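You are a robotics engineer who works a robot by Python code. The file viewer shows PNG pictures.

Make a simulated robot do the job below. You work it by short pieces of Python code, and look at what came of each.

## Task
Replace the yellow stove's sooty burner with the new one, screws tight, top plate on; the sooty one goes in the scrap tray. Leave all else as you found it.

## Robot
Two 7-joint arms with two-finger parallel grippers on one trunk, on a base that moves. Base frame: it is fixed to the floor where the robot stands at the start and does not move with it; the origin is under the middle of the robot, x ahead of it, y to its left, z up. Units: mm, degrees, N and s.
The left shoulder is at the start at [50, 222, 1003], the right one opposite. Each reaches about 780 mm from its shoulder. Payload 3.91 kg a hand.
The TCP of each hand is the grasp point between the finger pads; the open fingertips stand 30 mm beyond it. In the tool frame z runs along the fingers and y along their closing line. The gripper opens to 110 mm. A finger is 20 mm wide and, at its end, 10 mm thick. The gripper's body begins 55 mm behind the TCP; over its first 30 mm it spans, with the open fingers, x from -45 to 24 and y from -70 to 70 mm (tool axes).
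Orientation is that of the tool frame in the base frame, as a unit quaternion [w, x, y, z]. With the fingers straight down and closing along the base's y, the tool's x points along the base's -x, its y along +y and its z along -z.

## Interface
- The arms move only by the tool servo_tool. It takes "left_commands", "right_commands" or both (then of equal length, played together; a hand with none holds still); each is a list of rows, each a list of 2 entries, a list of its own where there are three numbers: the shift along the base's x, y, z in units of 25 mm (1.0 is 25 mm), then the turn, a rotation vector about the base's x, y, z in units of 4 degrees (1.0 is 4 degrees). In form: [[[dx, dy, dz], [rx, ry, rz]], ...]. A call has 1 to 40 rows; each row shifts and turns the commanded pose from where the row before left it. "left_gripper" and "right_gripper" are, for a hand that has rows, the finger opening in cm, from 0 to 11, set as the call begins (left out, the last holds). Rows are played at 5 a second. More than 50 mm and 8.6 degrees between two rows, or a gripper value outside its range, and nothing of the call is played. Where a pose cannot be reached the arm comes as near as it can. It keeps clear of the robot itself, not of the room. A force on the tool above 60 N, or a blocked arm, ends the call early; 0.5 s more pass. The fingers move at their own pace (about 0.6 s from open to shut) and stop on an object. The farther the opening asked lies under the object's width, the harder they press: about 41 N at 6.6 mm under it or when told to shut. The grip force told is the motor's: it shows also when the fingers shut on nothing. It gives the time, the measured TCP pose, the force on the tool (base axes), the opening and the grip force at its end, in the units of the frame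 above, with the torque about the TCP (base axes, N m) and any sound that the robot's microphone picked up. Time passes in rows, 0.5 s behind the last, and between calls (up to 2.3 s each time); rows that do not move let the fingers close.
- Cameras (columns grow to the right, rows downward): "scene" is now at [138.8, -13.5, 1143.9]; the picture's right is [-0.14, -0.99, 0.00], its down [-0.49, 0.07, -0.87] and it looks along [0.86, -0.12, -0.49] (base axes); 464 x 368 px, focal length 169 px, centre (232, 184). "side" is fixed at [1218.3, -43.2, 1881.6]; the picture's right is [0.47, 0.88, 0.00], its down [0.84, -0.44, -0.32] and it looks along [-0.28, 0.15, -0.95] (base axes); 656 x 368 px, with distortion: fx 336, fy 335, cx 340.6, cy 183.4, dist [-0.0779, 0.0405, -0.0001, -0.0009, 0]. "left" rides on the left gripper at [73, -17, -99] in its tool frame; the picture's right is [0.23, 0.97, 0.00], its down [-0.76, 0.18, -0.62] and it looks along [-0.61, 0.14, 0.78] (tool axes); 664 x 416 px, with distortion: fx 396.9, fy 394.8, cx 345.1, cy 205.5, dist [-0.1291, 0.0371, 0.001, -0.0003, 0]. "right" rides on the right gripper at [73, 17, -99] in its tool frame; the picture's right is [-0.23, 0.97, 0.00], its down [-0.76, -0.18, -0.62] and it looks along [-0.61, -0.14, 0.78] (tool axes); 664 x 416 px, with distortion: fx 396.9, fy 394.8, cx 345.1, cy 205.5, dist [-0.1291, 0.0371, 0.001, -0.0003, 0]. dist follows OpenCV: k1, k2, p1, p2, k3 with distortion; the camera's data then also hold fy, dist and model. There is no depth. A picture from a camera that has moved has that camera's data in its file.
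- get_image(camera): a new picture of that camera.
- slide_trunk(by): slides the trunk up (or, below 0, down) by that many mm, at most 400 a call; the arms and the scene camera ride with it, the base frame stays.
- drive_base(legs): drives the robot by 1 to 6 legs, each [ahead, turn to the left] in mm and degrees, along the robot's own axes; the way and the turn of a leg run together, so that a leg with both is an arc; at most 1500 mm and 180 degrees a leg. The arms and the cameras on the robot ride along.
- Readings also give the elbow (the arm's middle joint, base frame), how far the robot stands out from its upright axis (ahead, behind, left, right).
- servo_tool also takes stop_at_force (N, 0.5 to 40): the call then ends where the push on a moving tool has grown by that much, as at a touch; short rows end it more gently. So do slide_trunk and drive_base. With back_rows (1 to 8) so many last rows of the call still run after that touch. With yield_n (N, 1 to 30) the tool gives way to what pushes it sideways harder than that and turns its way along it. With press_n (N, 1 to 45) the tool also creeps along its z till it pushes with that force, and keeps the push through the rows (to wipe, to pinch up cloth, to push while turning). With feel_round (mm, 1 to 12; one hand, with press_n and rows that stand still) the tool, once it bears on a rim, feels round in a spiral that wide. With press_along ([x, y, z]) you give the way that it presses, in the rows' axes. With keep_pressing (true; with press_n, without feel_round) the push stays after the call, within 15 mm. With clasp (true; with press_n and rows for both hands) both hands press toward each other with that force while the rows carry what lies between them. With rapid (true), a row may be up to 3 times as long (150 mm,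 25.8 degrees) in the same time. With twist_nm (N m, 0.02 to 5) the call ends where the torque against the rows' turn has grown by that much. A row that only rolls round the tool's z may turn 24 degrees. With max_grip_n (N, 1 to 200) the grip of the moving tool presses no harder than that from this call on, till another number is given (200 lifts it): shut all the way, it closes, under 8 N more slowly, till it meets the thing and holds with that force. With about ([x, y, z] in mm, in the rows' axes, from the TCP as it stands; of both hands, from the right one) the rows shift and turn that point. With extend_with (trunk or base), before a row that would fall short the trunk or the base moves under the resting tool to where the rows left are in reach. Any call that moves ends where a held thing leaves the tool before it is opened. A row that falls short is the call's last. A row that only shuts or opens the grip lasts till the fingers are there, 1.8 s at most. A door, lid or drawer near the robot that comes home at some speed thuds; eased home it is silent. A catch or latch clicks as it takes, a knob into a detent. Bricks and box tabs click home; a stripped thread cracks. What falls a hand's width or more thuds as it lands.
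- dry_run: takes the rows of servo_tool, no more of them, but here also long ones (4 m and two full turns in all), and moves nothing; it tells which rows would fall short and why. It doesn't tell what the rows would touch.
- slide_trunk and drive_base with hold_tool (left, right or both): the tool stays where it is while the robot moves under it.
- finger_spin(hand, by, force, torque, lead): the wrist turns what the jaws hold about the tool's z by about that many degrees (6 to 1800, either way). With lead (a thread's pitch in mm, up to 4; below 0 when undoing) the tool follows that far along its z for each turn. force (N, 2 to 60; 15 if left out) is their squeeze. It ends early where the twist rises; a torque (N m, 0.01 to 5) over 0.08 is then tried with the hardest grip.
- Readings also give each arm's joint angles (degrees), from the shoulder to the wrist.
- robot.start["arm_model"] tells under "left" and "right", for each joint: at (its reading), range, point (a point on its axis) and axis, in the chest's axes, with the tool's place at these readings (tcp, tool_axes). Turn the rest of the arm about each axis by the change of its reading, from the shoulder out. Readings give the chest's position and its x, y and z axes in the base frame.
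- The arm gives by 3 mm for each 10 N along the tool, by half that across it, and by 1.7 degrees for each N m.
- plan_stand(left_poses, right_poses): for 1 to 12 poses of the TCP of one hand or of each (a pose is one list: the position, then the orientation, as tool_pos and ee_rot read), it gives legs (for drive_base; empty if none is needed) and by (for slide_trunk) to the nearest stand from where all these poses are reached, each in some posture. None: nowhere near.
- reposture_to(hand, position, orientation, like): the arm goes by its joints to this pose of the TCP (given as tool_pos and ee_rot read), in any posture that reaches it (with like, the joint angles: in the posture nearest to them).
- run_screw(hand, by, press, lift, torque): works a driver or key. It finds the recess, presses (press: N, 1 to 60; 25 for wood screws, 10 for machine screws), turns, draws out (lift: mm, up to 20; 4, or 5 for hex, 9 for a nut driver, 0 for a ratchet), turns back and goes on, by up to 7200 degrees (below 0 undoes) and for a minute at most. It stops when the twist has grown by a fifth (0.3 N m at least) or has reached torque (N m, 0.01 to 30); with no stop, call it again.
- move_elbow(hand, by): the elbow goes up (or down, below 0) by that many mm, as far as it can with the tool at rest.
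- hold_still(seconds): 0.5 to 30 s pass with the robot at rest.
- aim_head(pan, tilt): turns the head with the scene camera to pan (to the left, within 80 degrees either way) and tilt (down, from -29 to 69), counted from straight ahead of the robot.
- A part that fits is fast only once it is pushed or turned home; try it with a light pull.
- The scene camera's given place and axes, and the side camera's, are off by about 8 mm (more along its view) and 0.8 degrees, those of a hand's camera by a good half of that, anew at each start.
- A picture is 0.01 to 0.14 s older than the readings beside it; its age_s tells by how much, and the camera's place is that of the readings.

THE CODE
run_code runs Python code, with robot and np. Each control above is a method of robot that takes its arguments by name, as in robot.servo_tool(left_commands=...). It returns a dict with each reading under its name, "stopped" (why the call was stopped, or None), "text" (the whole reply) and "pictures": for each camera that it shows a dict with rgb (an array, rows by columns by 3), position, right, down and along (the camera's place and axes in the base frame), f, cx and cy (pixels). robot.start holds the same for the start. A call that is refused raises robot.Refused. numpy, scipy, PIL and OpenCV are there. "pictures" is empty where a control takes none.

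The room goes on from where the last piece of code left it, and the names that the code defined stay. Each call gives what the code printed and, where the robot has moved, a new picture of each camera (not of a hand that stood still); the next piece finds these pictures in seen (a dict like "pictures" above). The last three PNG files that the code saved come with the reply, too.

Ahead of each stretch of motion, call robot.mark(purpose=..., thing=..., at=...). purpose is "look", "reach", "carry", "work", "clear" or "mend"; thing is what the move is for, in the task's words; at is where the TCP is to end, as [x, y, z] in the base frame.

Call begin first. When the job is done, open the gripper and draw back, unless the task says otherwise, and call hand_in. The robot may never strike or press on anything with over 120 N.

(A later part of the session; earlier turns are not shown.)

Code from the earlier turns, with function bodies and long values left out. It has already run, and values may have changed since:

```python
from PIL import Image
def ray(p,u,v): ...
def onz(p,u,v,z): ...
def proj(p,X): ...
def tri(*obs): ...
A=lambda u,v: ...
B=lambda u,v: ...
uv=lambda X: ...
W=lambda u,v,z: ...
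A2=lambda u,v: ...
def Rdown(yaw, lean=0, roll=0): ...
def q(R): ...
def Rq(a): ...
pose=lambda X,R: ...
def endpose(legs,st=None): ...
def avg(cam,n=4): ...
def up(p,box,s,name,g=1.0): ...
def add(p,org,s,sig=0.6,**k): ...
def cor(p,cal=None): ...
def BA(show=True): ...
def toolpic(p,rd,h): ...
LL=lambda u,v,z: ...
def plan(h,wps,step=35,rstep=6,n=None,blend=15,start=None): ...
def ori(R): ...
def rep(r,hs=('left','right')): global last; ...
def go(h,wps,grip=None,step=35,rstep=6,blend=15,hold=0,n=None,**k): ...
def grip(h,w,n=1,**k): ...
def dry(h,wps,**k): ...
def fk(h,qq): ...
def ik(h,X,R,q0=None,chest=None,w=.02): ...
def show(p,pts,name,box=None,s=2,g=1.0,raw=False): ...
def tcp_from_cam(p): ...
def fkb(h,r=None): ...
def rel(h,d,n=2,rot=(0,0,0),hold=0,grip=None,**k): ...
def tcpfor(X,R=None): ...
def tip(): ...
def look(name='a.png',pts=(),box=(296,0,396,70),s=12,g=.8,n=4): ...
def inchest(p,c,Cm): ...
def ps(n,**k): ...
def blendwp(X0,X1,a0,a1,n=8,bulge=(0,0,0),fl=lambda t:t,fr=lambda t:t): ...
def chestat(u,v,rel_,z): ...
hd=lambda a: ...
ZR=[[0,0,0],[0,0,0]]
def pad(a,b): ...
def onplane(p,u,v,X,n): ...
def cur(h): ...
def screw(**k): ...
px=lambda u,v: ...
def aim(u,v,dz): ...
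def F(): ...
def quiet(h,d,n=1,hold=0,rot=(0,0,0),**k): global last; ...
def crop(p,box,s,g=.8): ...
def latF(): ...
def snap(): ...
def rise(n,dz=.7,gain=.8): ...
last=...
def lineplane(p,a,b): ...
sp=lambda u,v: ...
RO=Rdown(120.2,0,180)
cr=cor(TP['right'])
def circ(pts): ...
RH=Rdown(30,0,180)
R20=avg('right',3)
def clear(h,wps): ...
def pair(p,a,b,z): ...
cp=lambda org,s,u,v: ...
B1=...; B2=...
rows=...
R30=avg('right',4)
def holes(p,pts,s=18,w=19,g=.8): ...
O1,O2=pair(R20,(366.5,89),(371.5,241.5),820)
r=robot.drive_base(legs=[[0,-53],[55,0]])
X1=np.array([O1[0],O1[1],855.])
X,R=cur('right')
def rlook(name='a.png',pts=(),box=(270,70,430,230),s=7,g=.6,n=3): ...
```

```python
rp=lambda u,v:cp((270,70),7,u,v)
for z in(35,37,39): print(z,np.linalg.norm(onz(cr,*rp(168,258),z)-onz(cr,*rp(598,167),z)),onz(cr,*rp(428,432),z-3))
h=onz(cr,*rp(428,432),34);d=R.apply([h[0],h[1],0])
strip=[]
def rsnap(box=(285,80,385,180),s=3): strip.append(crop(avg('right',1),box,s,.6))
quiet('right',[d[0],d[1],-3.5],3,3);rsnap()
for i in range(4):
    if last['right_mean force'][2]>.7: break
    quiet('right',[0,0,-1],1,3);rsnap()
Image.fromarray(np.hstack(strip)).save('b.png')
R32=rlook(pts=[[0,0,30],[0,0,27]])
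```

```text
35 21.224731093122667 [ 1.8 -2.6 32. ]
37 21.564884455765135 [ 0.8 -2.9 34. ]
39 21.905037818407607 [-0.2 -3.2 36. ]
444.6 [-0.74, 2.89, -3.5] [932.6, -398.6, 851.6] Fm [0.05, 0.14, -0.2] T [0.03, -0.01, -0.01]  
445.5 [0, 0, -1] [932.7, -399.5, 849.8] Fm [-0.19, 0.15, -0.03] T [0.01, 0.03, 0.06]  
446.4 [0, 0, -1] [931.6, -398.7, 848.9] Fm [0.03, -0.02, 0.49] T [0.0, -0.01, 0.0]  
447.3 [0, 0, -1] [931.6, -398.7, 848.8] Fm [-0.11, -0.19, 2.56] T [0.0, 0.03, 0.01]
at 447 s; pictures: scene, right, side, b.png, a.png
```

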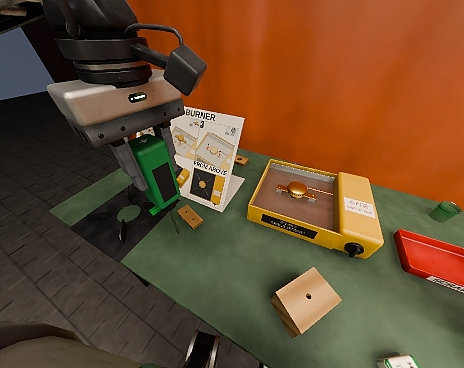

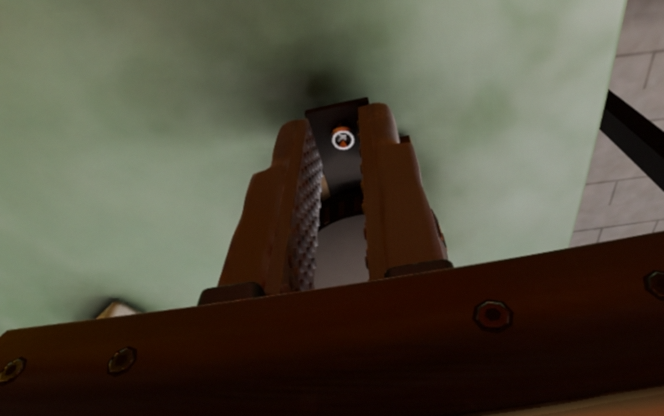

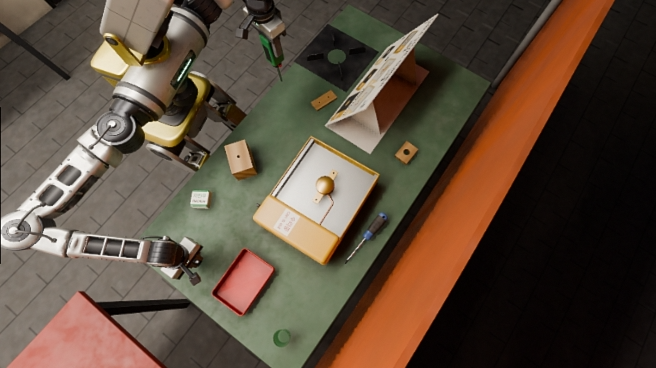

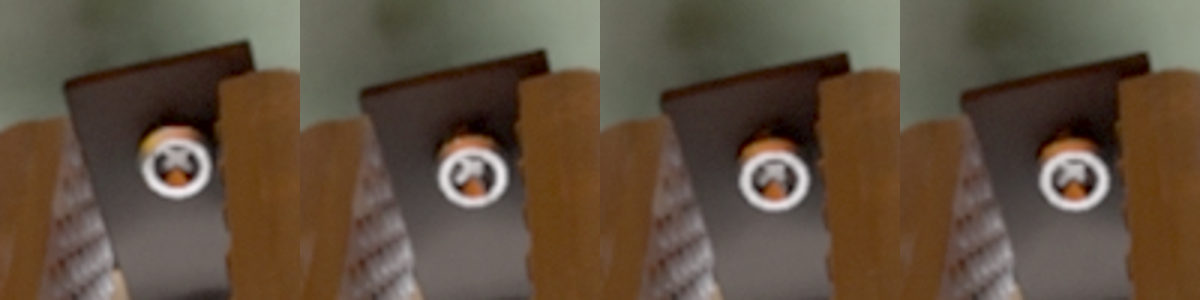

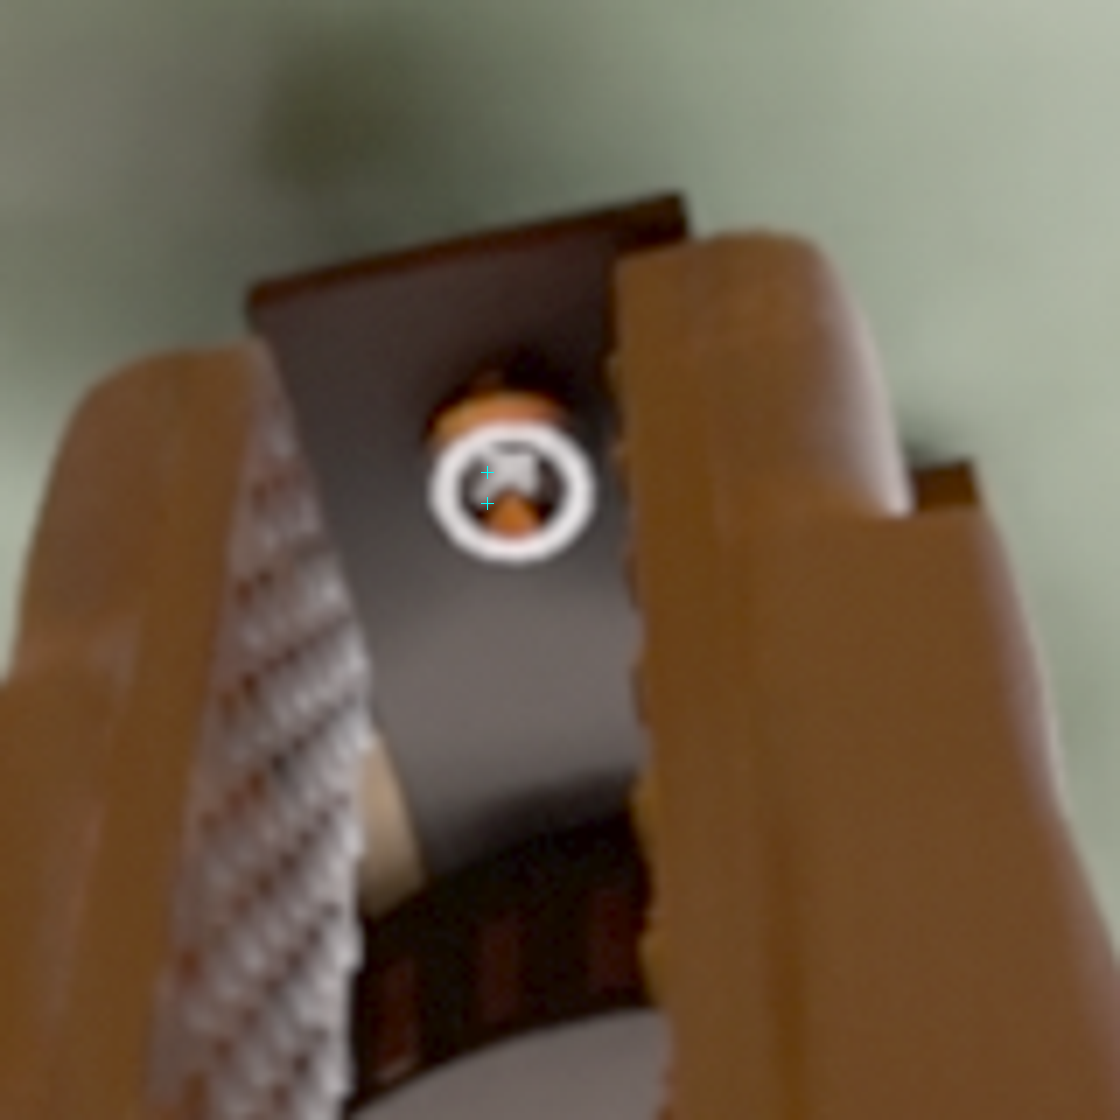

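```python
d=R.apply([0,1.0,0])
quiet('right',[d[0],d[1],.4],1,1)
quiet('right',[0,0,0],1,5,right_gripper=0,max_grip_n=10);rep(last,('right',))
R33=rlook(pts=[[0,0,30],[0,0,27]])
```

```text
447.8 [0.5, -0.87, 0.4] [931.7, -398.7, 848.7] Fm None T [-0.01, 0.04, -0.04]  
449.9 [0, 0, 0] [931.8, -398.8, 848.8] Fm [0.3, 0.57, 2.73] T [0.0, 0.02, -0.02]  
t 449.9 stopped None chest [438.1, -224.6, 1131.7] {'left_mean force': [0.12, -0.01, -3.29], 'right_mean force': [0.3, 0.57, 2.73], "right joints allow a turn about the tool's z of": [140.0, -200.0], 'stops so far': 1}
  right [931.8, -398.8, 848.8] yaw -149.9 z-axis(deg) -0.1 0.1 F [0.6, 0.4, 3.3] T [0.0, 0.02, -0.02] w 8.0 17.3 q [74.8, 106.0, -97.5, 120.7, -98.0, 68.9, 27.8] elb [774.6, -616.0, 1143.7]
at 450 s; pictures: scene, right, side, a.png
```

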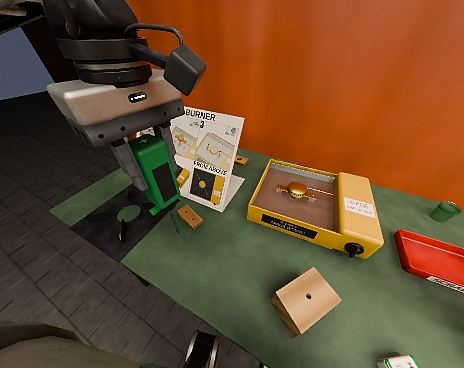

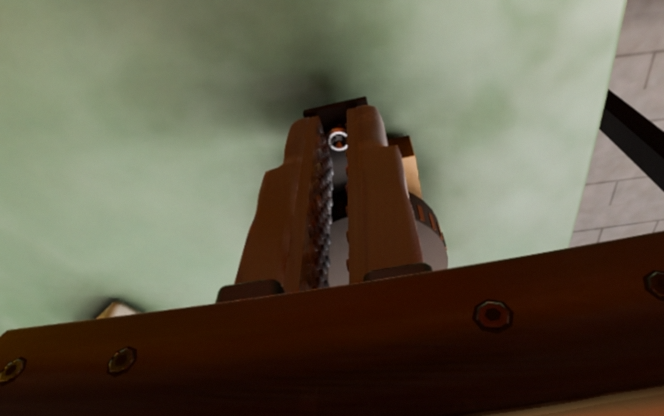

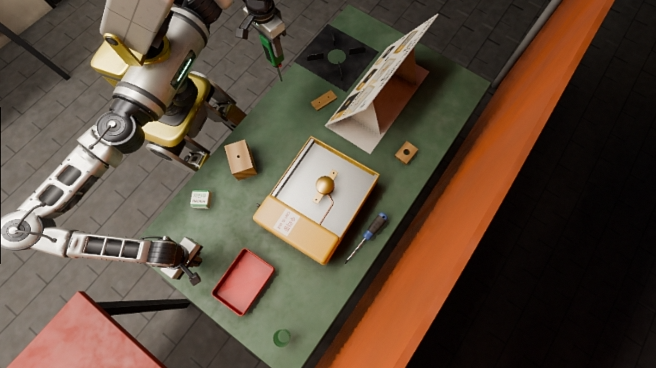

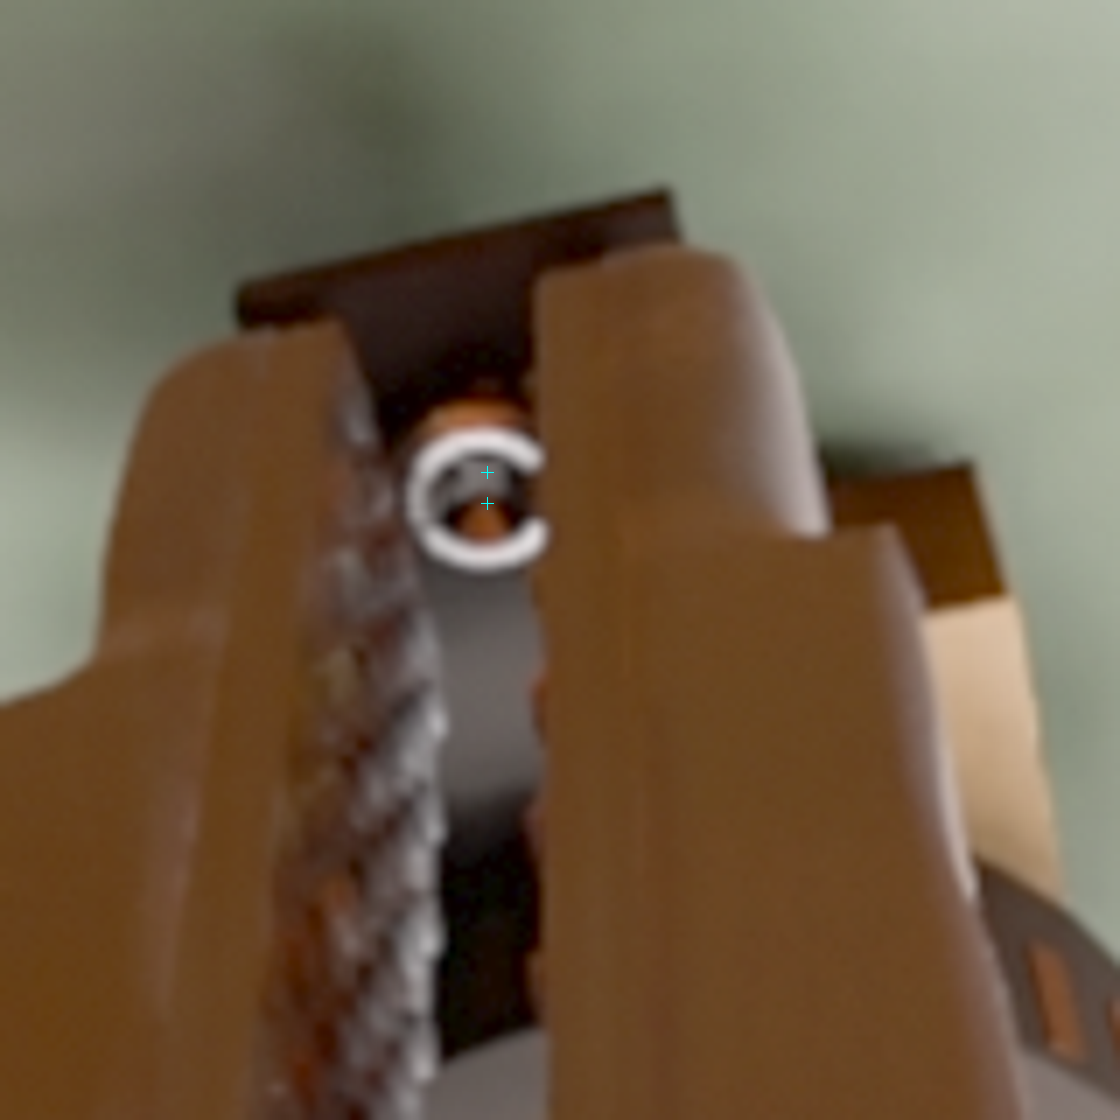

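```python
robot.mark(purpose="carry",thing="first burner screw",at=[887,108,896])
rows=[[[0,0,z/25],[0,0,0]] for z in [1]*10+[2,3,4,4,3]]
rep(robot.servo_tool(right_commands=rows),('right',))
R34=rlook(pts=[[0,0,30],[0,0,38]])
```

```text
t 453.2 stopped None chest [438.2, -224.7, 1131.7] {"right joints allow a turn about the tool's z of": [140.0, -200.0], 'stops so far': 1}
  right [931.5, -399.7, 876.0] yaw -149.9 z-axis(deg) 0.0 0.0 F [-0.2, 0.3, -1.7] T [0.01, -0.03, 0.02] w 8.0 17.3 q [75.9, 108.0, -93.1, 122.1, -95.3, 73.8, 26.8] elb [765.9, -617.4, 1148.8]
at 453 s; pictures: scene, right, side, a.png
```

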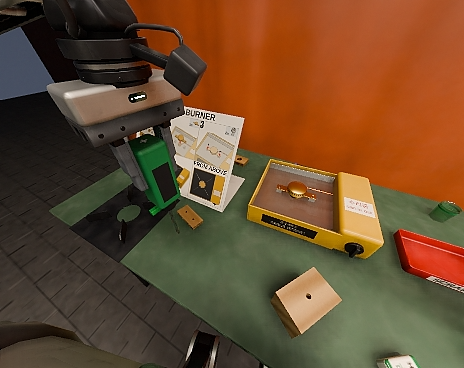

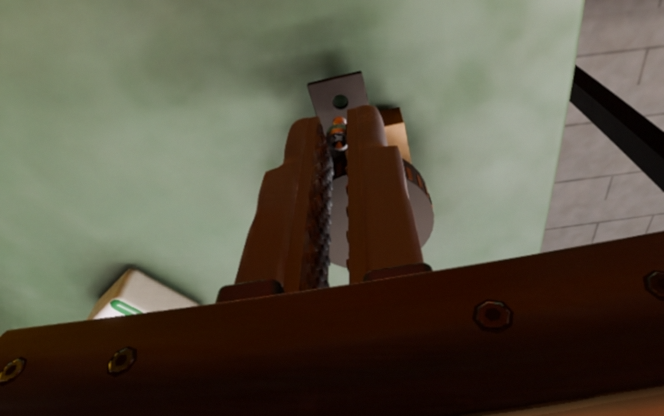

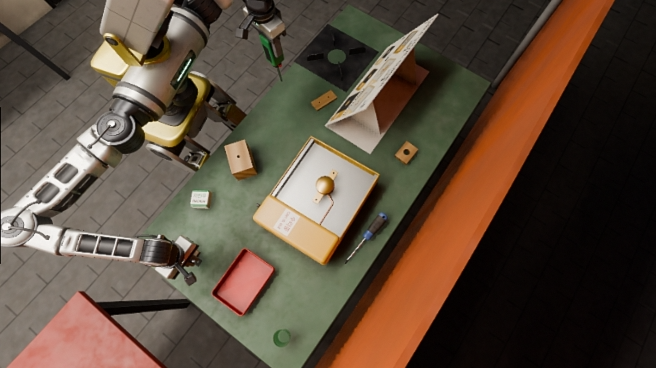

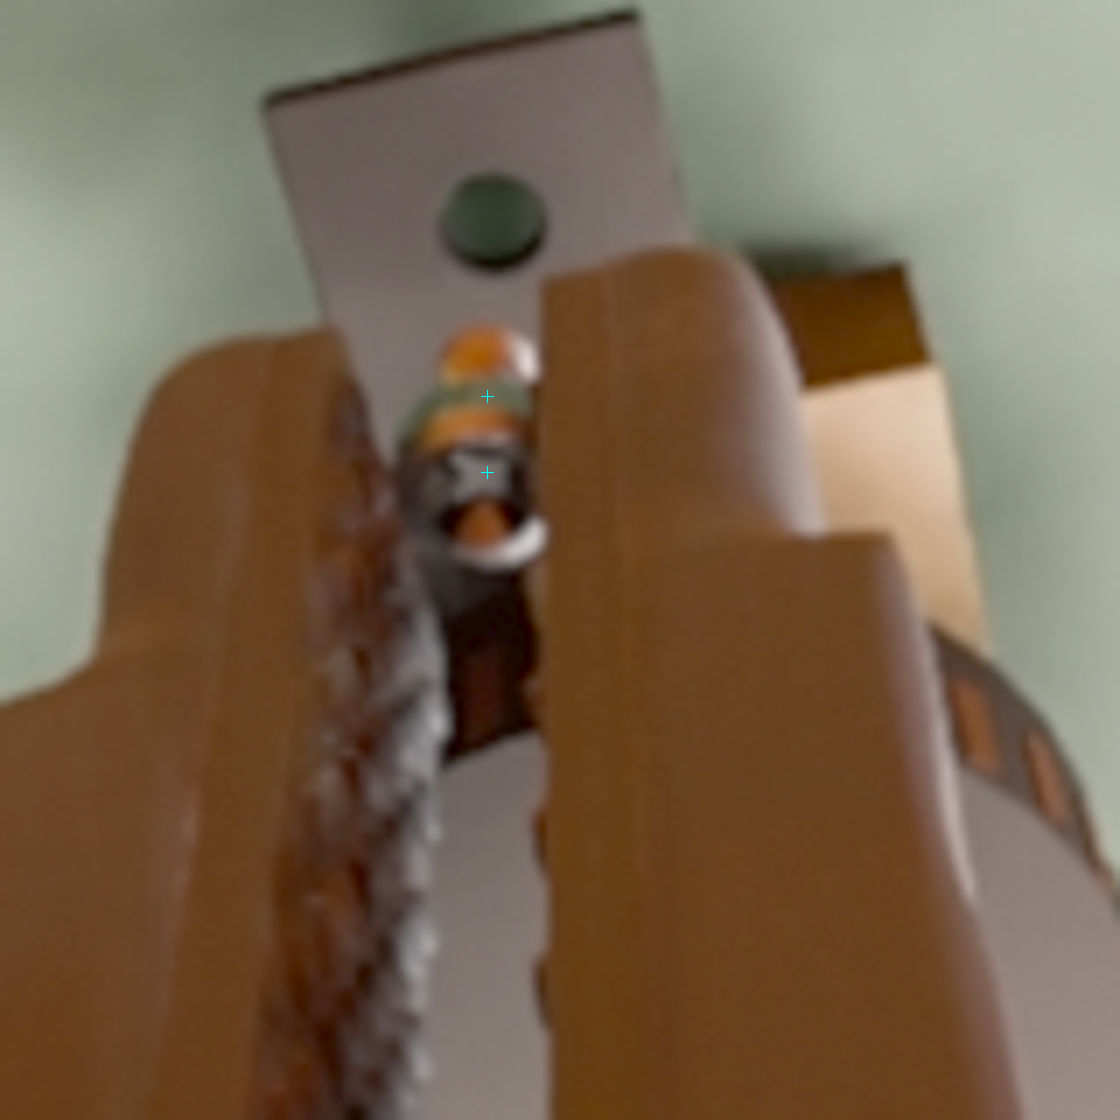

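```python
X,R=cur('right')
T1=np.array([B1[0],B1[1],908.])
wp=[(X+[0,10,85],Rdown(38,0,180)),(W(790,-480,965),Rdown(95,0,180)),(T1+[0,0,40],RO),(T1,RO)]
clear('right',wp)
go('right',wp,step=28,blend=12)
X,R=cur('right');print(X,ori(R))
R35=rlook(pts=[[0,0,41],[0,0,31+X[2]-892.6]])
```

```text
[ 44.6  95.2  39.7 153.6  -0. ]
t 458.7 stopped None chest [439.5, -225.9, 1133.3] {"right joints allow a turn about the tool's z of": [200.0, -140.0], 'stops so far': 1}
  right [887.9, 110.9, 903.4] yaw -59.7 z-axis(deg) -0.1 0.1 F [0.6, 0.7, -0.2] T [0.01, 0.02, 0.04] w 8.0 17.3 q [84.1, 8.8, -87.1, 55.3, -95.7, 88.2, -31.7] elb [860.7, -179.5, 1104.5]
[886.9 110.5 904. ] yaw -59.8 z-axis(deg) -0.1 0.1
at 459 s; pictures: scene, right, side, a.png
```

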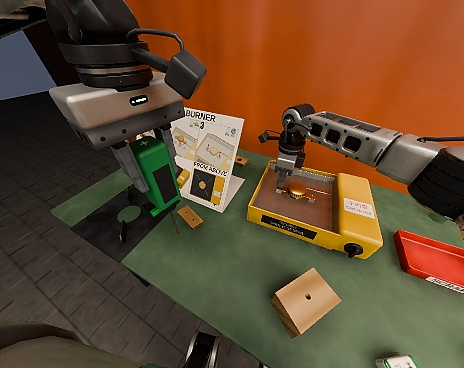

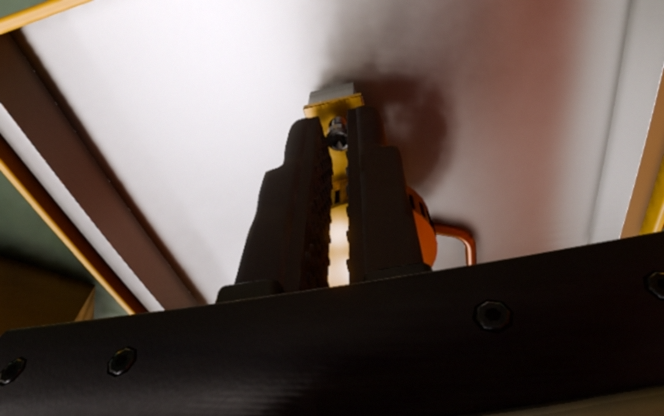

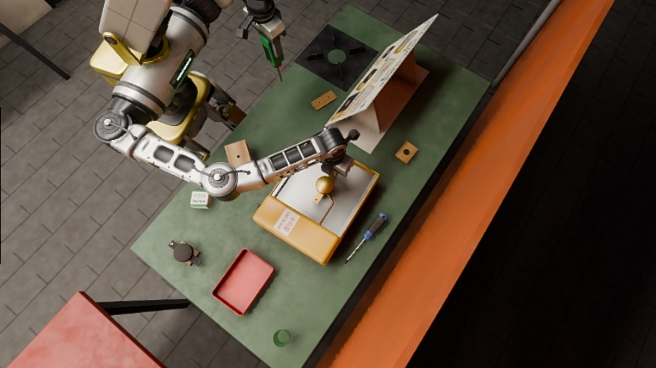

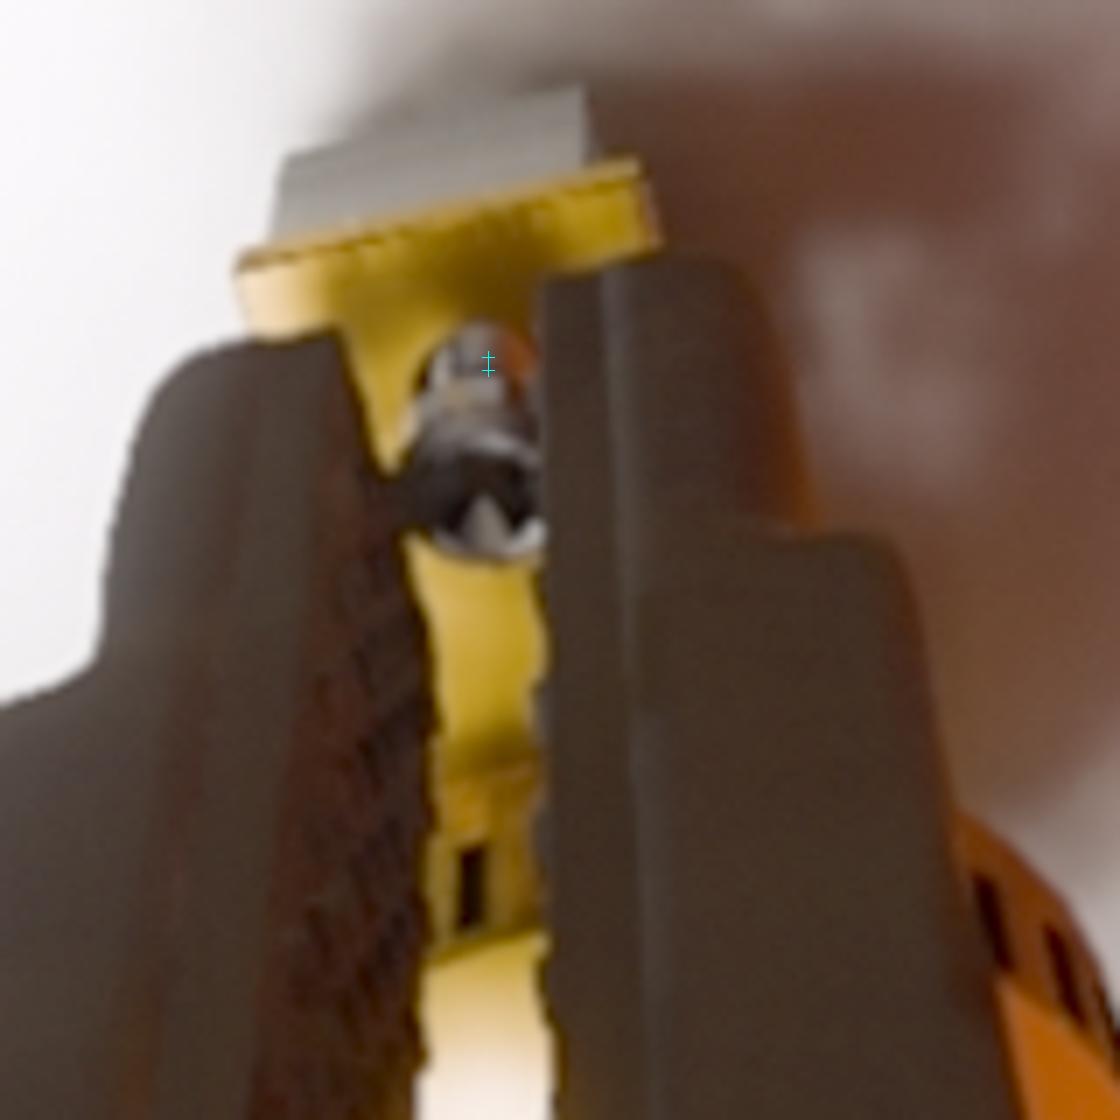

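```python
zz=31+876-848.8
a,b,h=[onz(cr,*rp(*x),zz) for x in((262,114),(641,27),(494,222))];OFF=h-(a+b)/2;print(OFF,np.linalg.norm(a-b),h)
a,b=[onz(cr,*rp(*x),31) for x in((235,305),(675,212))];print('at pinch',np.linalg.norm(a-b),(a+b)/2+OFF,onz(cr,*rp(484,500),28))
for z in(40,42.4,45):
    a,b=[onz(cr,*rp(*x),z) for x in((233,279),(645,185))];print(z,np.linalg.norm(a-b),(a+b)/2+OFF)
for z in(39,41,43): print('tip',onz(cr,*rp(486,323),z)-[2,0,0])
```

```text
[-9.4  0.2  0. ] 21.51671190215521 [ 0.6  0.4 58.2]
at pinch 21.187411273423624 [ 1.6  1.2 31. ] [-0.3 -0.2 28. ]
40 21.2880264018507 [-0.8 -0.3 40. ]
42.4 21.681656637274408 [-1.8 -0.6 42.4]
45 22.10808939231675 [-2.9 -0.9 45. ]
tip [ 1.6  0.8 39. ]
tip [ 0.7  0.5 41. ]
tip [-0.3  0.3 43. ]
at 459 s; pictures: none, as the robot has not moved
```

```python
d=R.apply([-1.3,-.6,0]);strip=[]
quiet('right',[d[0],d[1],0],1,2);rsnap()
for i in range(6):
    quiet('right',[0,0,-2 if i<3 else -1],2 if i<3 else 1,2);rsnap()
    if last['right_mean force'][2]>1: break
Image.fromarray(np.hstack(strip)).save('b.png')
R36=rlook(pts=[[0,0,41]])
```

```text
459.3 [0.13, -1.43, 0.0] [888.3, 108.5, 905.9] Fm [-0.19, -0.15, 0.18] T [-0.01, 0.0, -0.04]  
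460.2 [0, 0, -2] [887.6, 107.7, 904.9] Fm [-0.18, -0.04, -0.06] T [0.02, -0.04, -0.02]  
461.1 [0, 0, -2] [888.1, 107.7, 902.2] Fm [-0.39, 0.17, 0.27] T [0.01, 0.0, 0.0]  
462.0 [0, 0, -2] [887.9, 106.3, 901.3] Fm [-0.3, -0.24, 0.5] T [0.02, 0.0, 0.01]  
462.7 [0, 0, -1] [887.9, 106.3, 901.2] Fm [0.14, -0.4, -0.27] T [-0.01, 0.04, -0.01]  
463.4 [0, 0, -1] [887.2, 107.2, 899.2] Fm [-0.07, 0.02, -0.02] T [0.01, 0.0, 0.01]  
464.1 [0, 0, -1] [888.4, 108.5, 898.3] Fm [-0.19, -0.88, -0.03] T [-0.04, -0.01, -0.02]
at 464 s; pictures: scene, right, side, a.png
```

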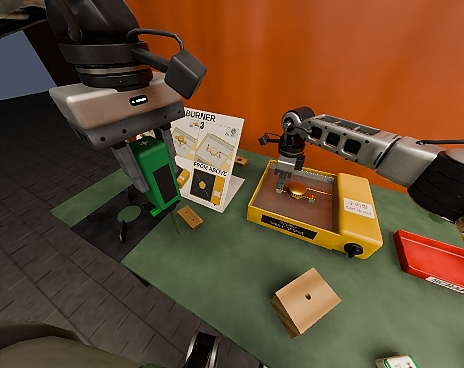

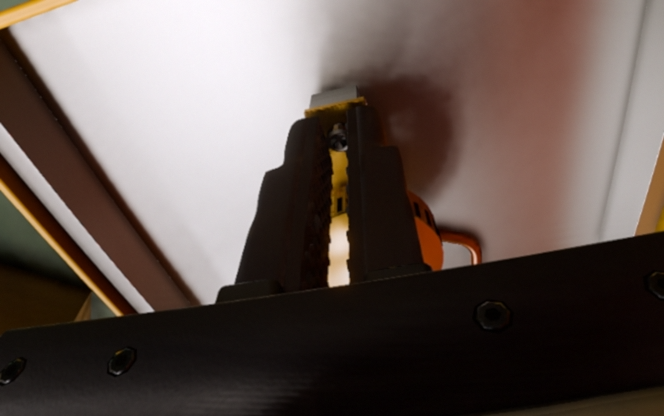

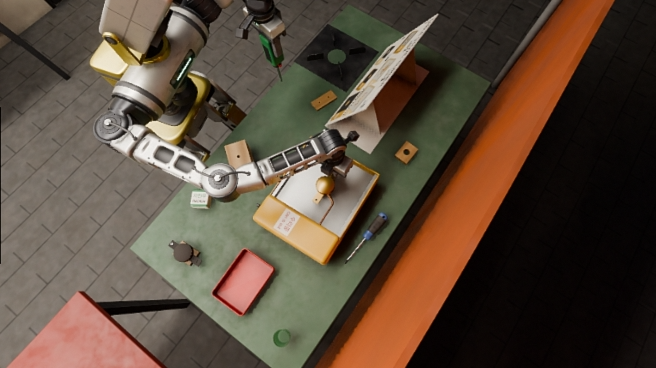

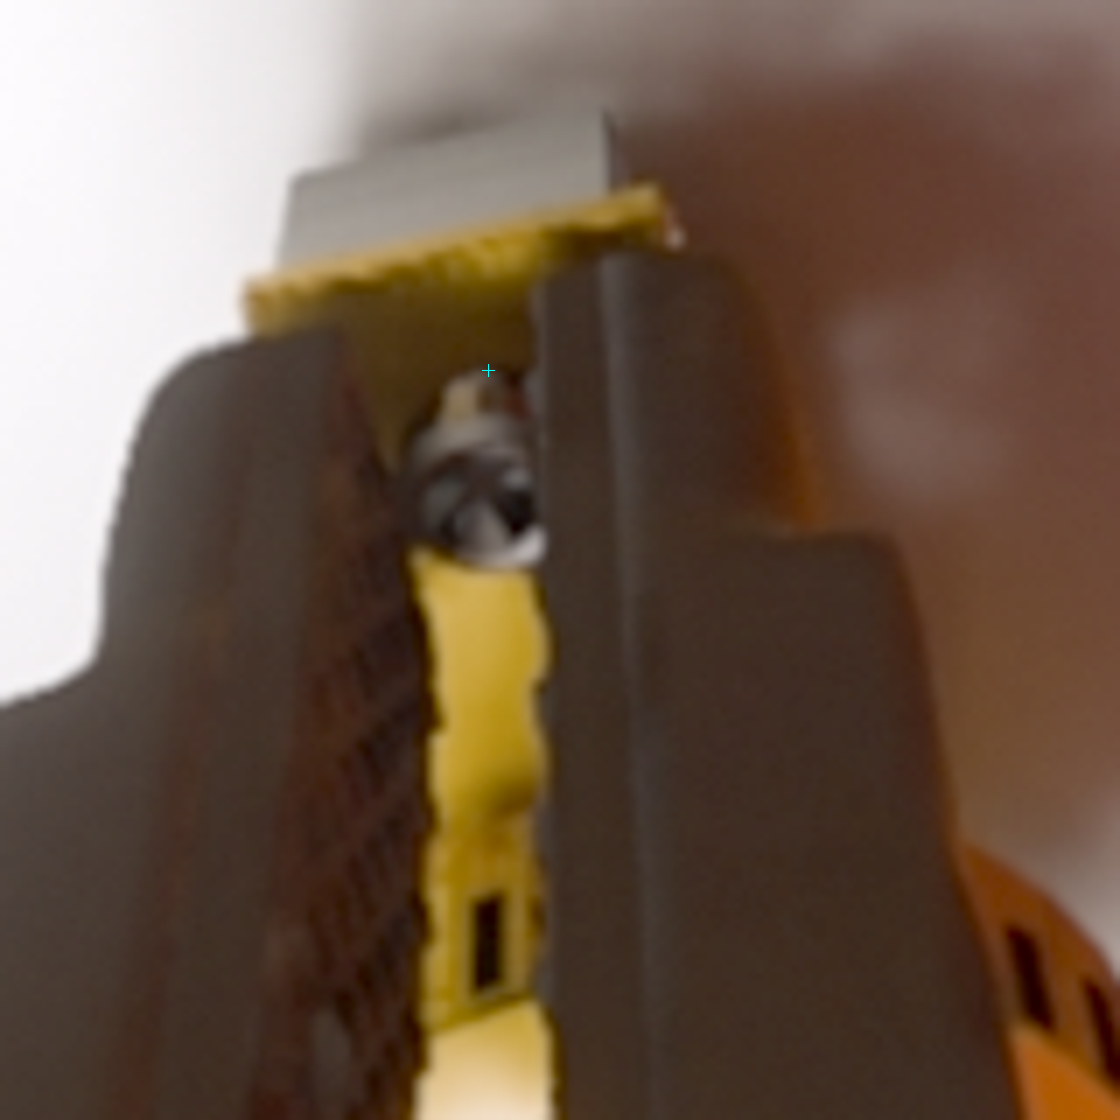

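```python
for i in range(4):
    quiet('right',[0,0,-.8],1,2)
    if last['right_mean force'][2]>.9: break
R36=rlook('c.png')
robot.mark(purpose="clear",thing="first burner screw",at=[887,108,940])
rows=[ZR]*2+[[[0,0,z/25],[0,0,0]] for z in [3,6,10,12,10,5]]
rep(robot.servo_tool(right_commands=rows,right_gripper=1.6),('right',))
R37=rlook(box=(270,30,430,190))
```

```text
464.8 [0.0, 0.0, -0.8] [888.4, 108.5, 898.3] Fm [-0.35, -0.33, -0.17] T [-0.01, 0.02, 0.0]  
465.5 [0.0, 0.0, -0.8] [887.3, 108.6, 896.8] Fm [0.58, 0.98, -0.87] T [0.03, -0.01, 0.0]  
466.2 [0.0, 0.0, -0.8] [887.3, 108.6, 896.8] Fm [-0.15, 0.24, 0.06] T [-0.01, 0.05, 0.0]  
466.9 [0.0, 0.0, -0.8] [887.3, 108.6, 896.8] Fm [-0.23, -0.25, 2.53] T [-0.02, 0.03, 0.02]  
t 469.2 stopped None chest [439.5, -225.9, 1133.3] {"right joints allow a turn about the tool's z of": [200.0, -140.0], 'stops so far': 1}
  right [888.7, 107.7, 941.0] yaw -59.7 z-axis(deg) -0.1 0.1 F [0.0, -0.3, 0.9] T [-0.01, 0.03, 0.03] w 16.0 0.0 q [87.5, 9.5, -85.7, 56.8, -94.0, 91.8, -31.0] elb [861.8, -176.5, 1123.4]
at 469 s; pictures: scene, right, side, c.png, a.png
```

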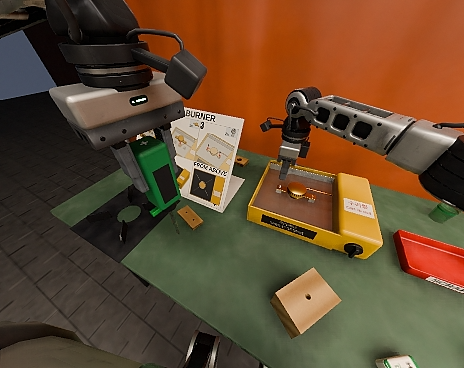

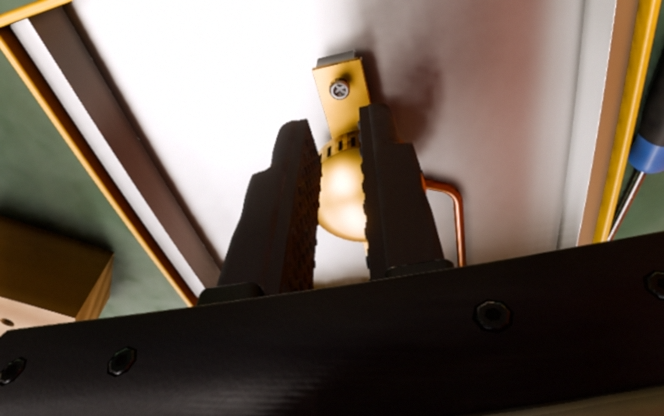

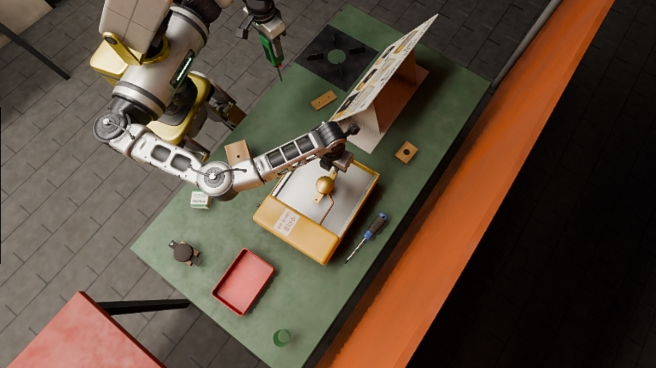

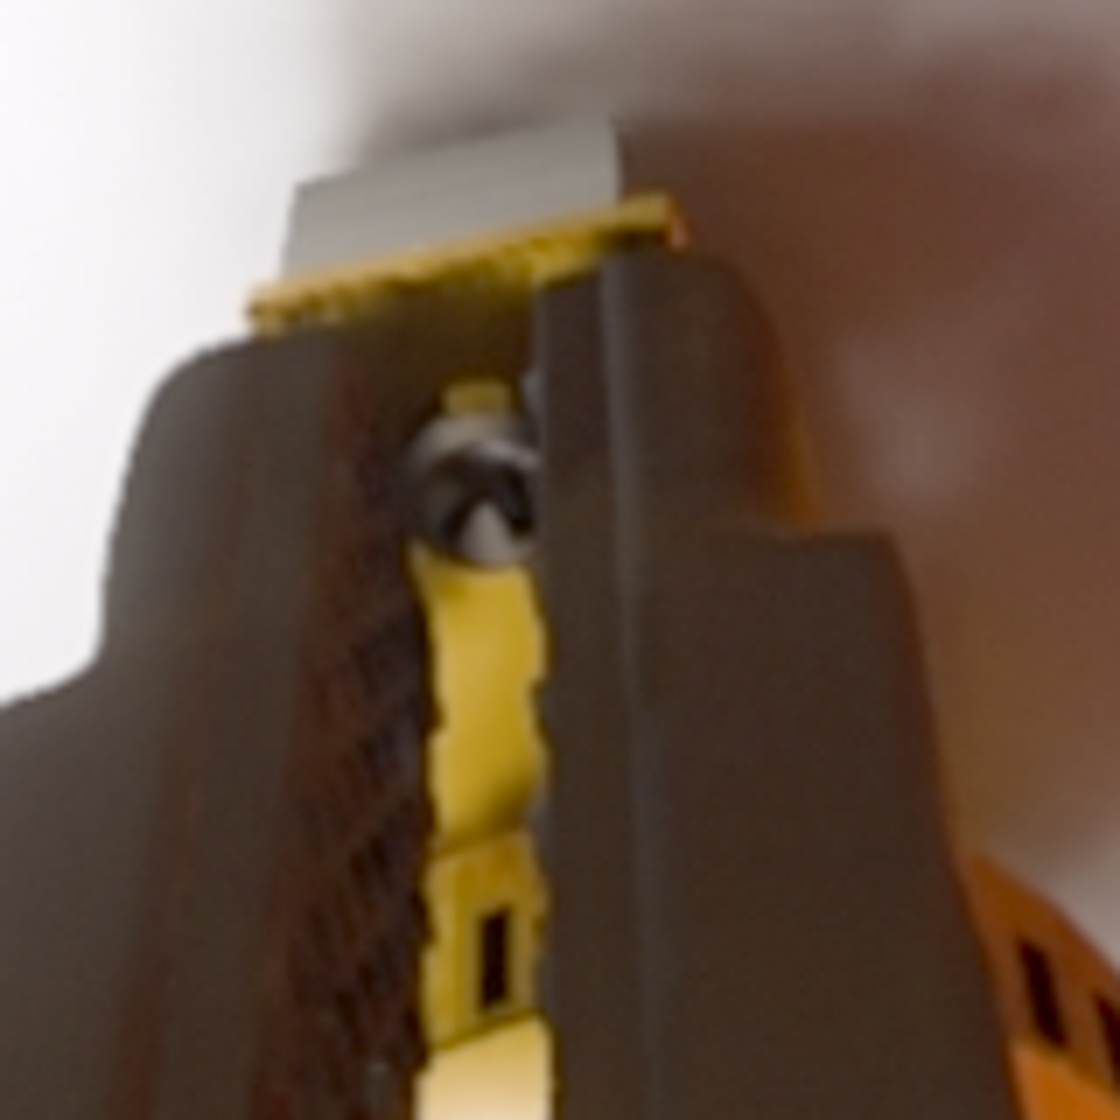

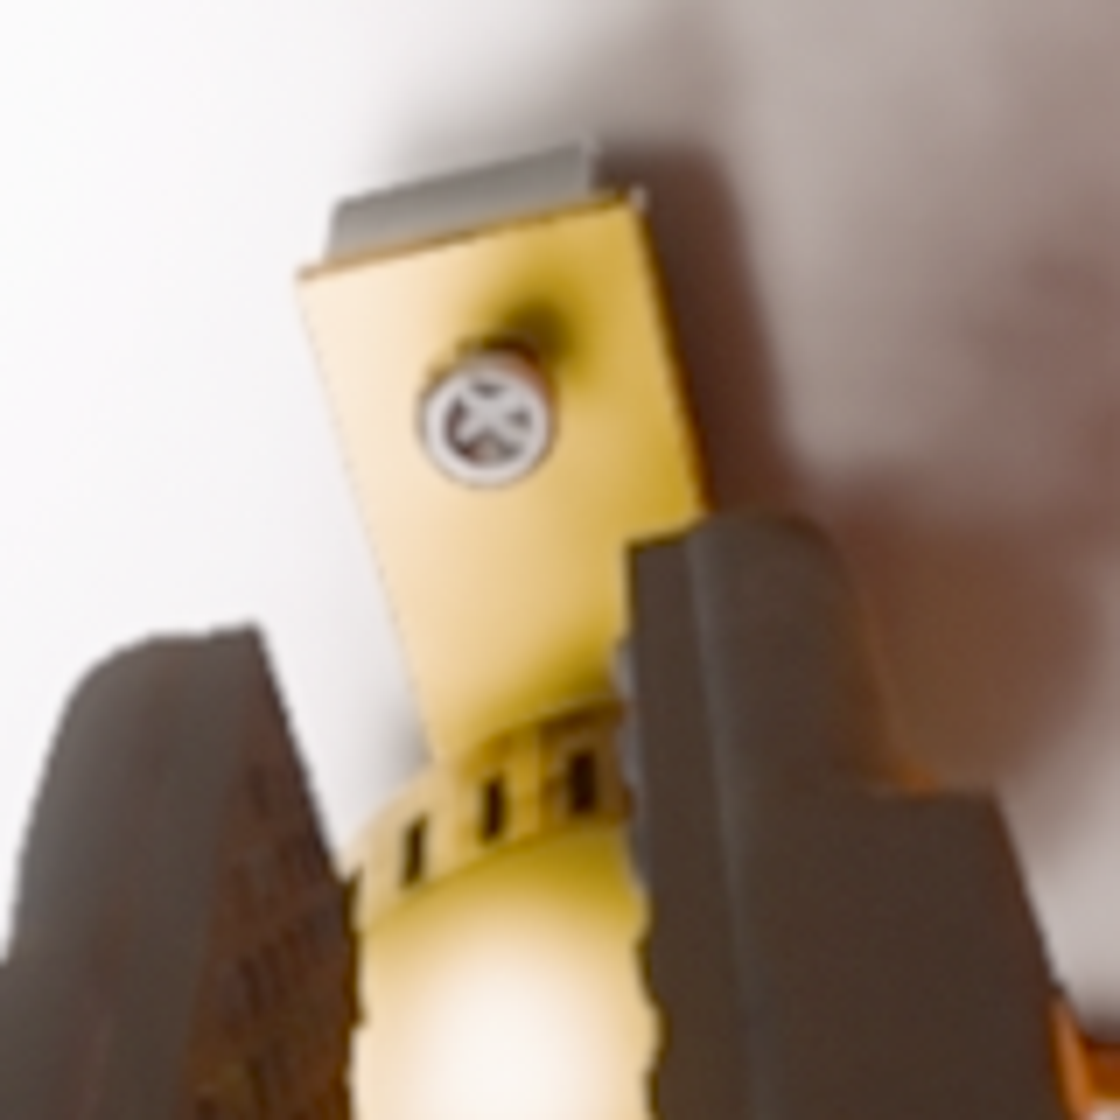

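```python
X2=np.array([O2[0],O2[1]+.8,858.])
robot.mark(purpose="reach",thing="second burner screw",at=list(map(float,X2-[0,0,9])))
wp=[(W(790,-480,965),Rdown(95,0,180)),(X2+[15,50,85],RH),(X2+[0,0,35],RH),(X2,RH)]
dry('right',wp)
go('right',wp,step=32,blend=12)
X,R=cur('right');print(X,ori(R))
R38=rlook(pts=[[0,0,28+X[2]-848.8]])
```

```text
every row is in reach
t 474.1 stopped None chest [437.8, -225.9, 1132.5] {"right joints allow a turn about the tool's z of": [150.0, -200.0], 'stops so far': 1}
  right [842.1, -453.7, 859.1] yaw -150.0 z-axis(deg) -0.1 0.1 F [-0.8, 0.6, -0.3] T [0.02, 0.02, 0.01] w 16.0 0.0 q [79.8, 128.6, -106.5, 136.8, -103.8, 68.6, 21.8] elb [662.2, -651.8, 1158.1]
[ 841.6 -453.7  859. ] yaw -149.9 z-axis(deg) -0.1 0.1
at 474 s; pictures: scene, right, side, a.png
```

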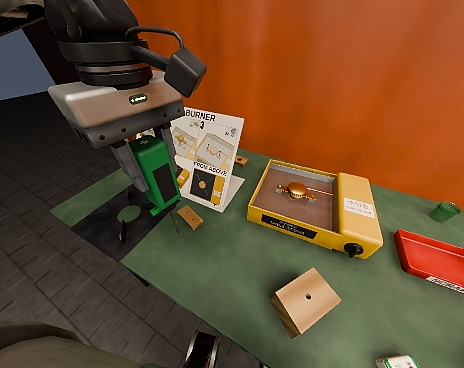

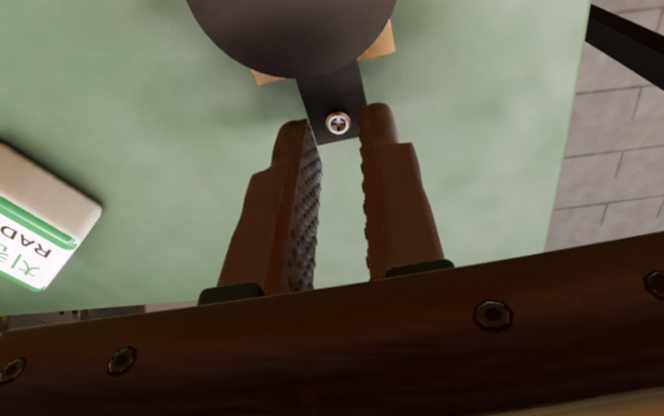

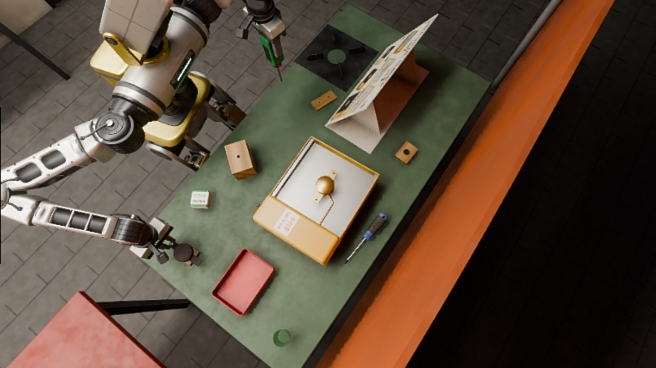

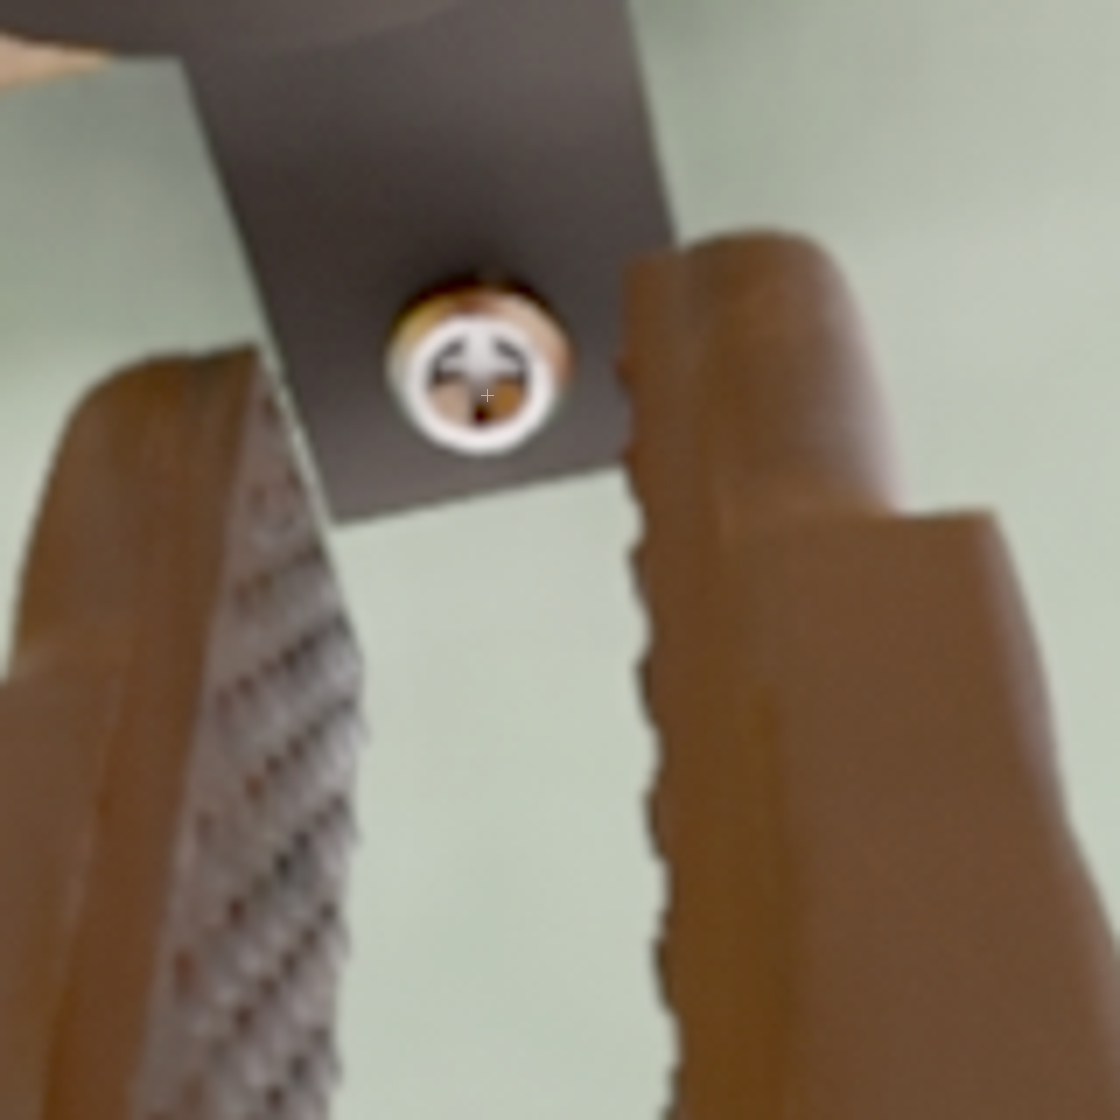

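```python
h=onz(cr,*rp(481,383),28+X[2]-848.8);d=R.apply([h[0],h[1],0])
quiet('right',[d[0],d[1],-8.5],4,2)
for i in range(5):
    quiet('right',[0,0,-1],1,2)
    if last['right_mean force'][2]>1.0: break
R39=rlook(pts=[[0,0,28]])
```

```text
475.4 [0.58, 0.54, -8.5] [842.2, -451.2, 849.7] Fm [-0.15, -0.29, -0.33] T [-0.02, 0.0, 0.0]  
476.1 [0, 0, -1] [842.1, -452.0, 850.1] Fm [0.22, -0.03, 0.14] T [0.01, 0.0, -0.01]  
476.8 [0, 0, -1] [842.9, -450.4, 848.6] Fm [-0.07, -0.38, 2.09] T [-0.01, -0.03, -0.06]
at 477 s; pictures: scene, right, side, a.png
```

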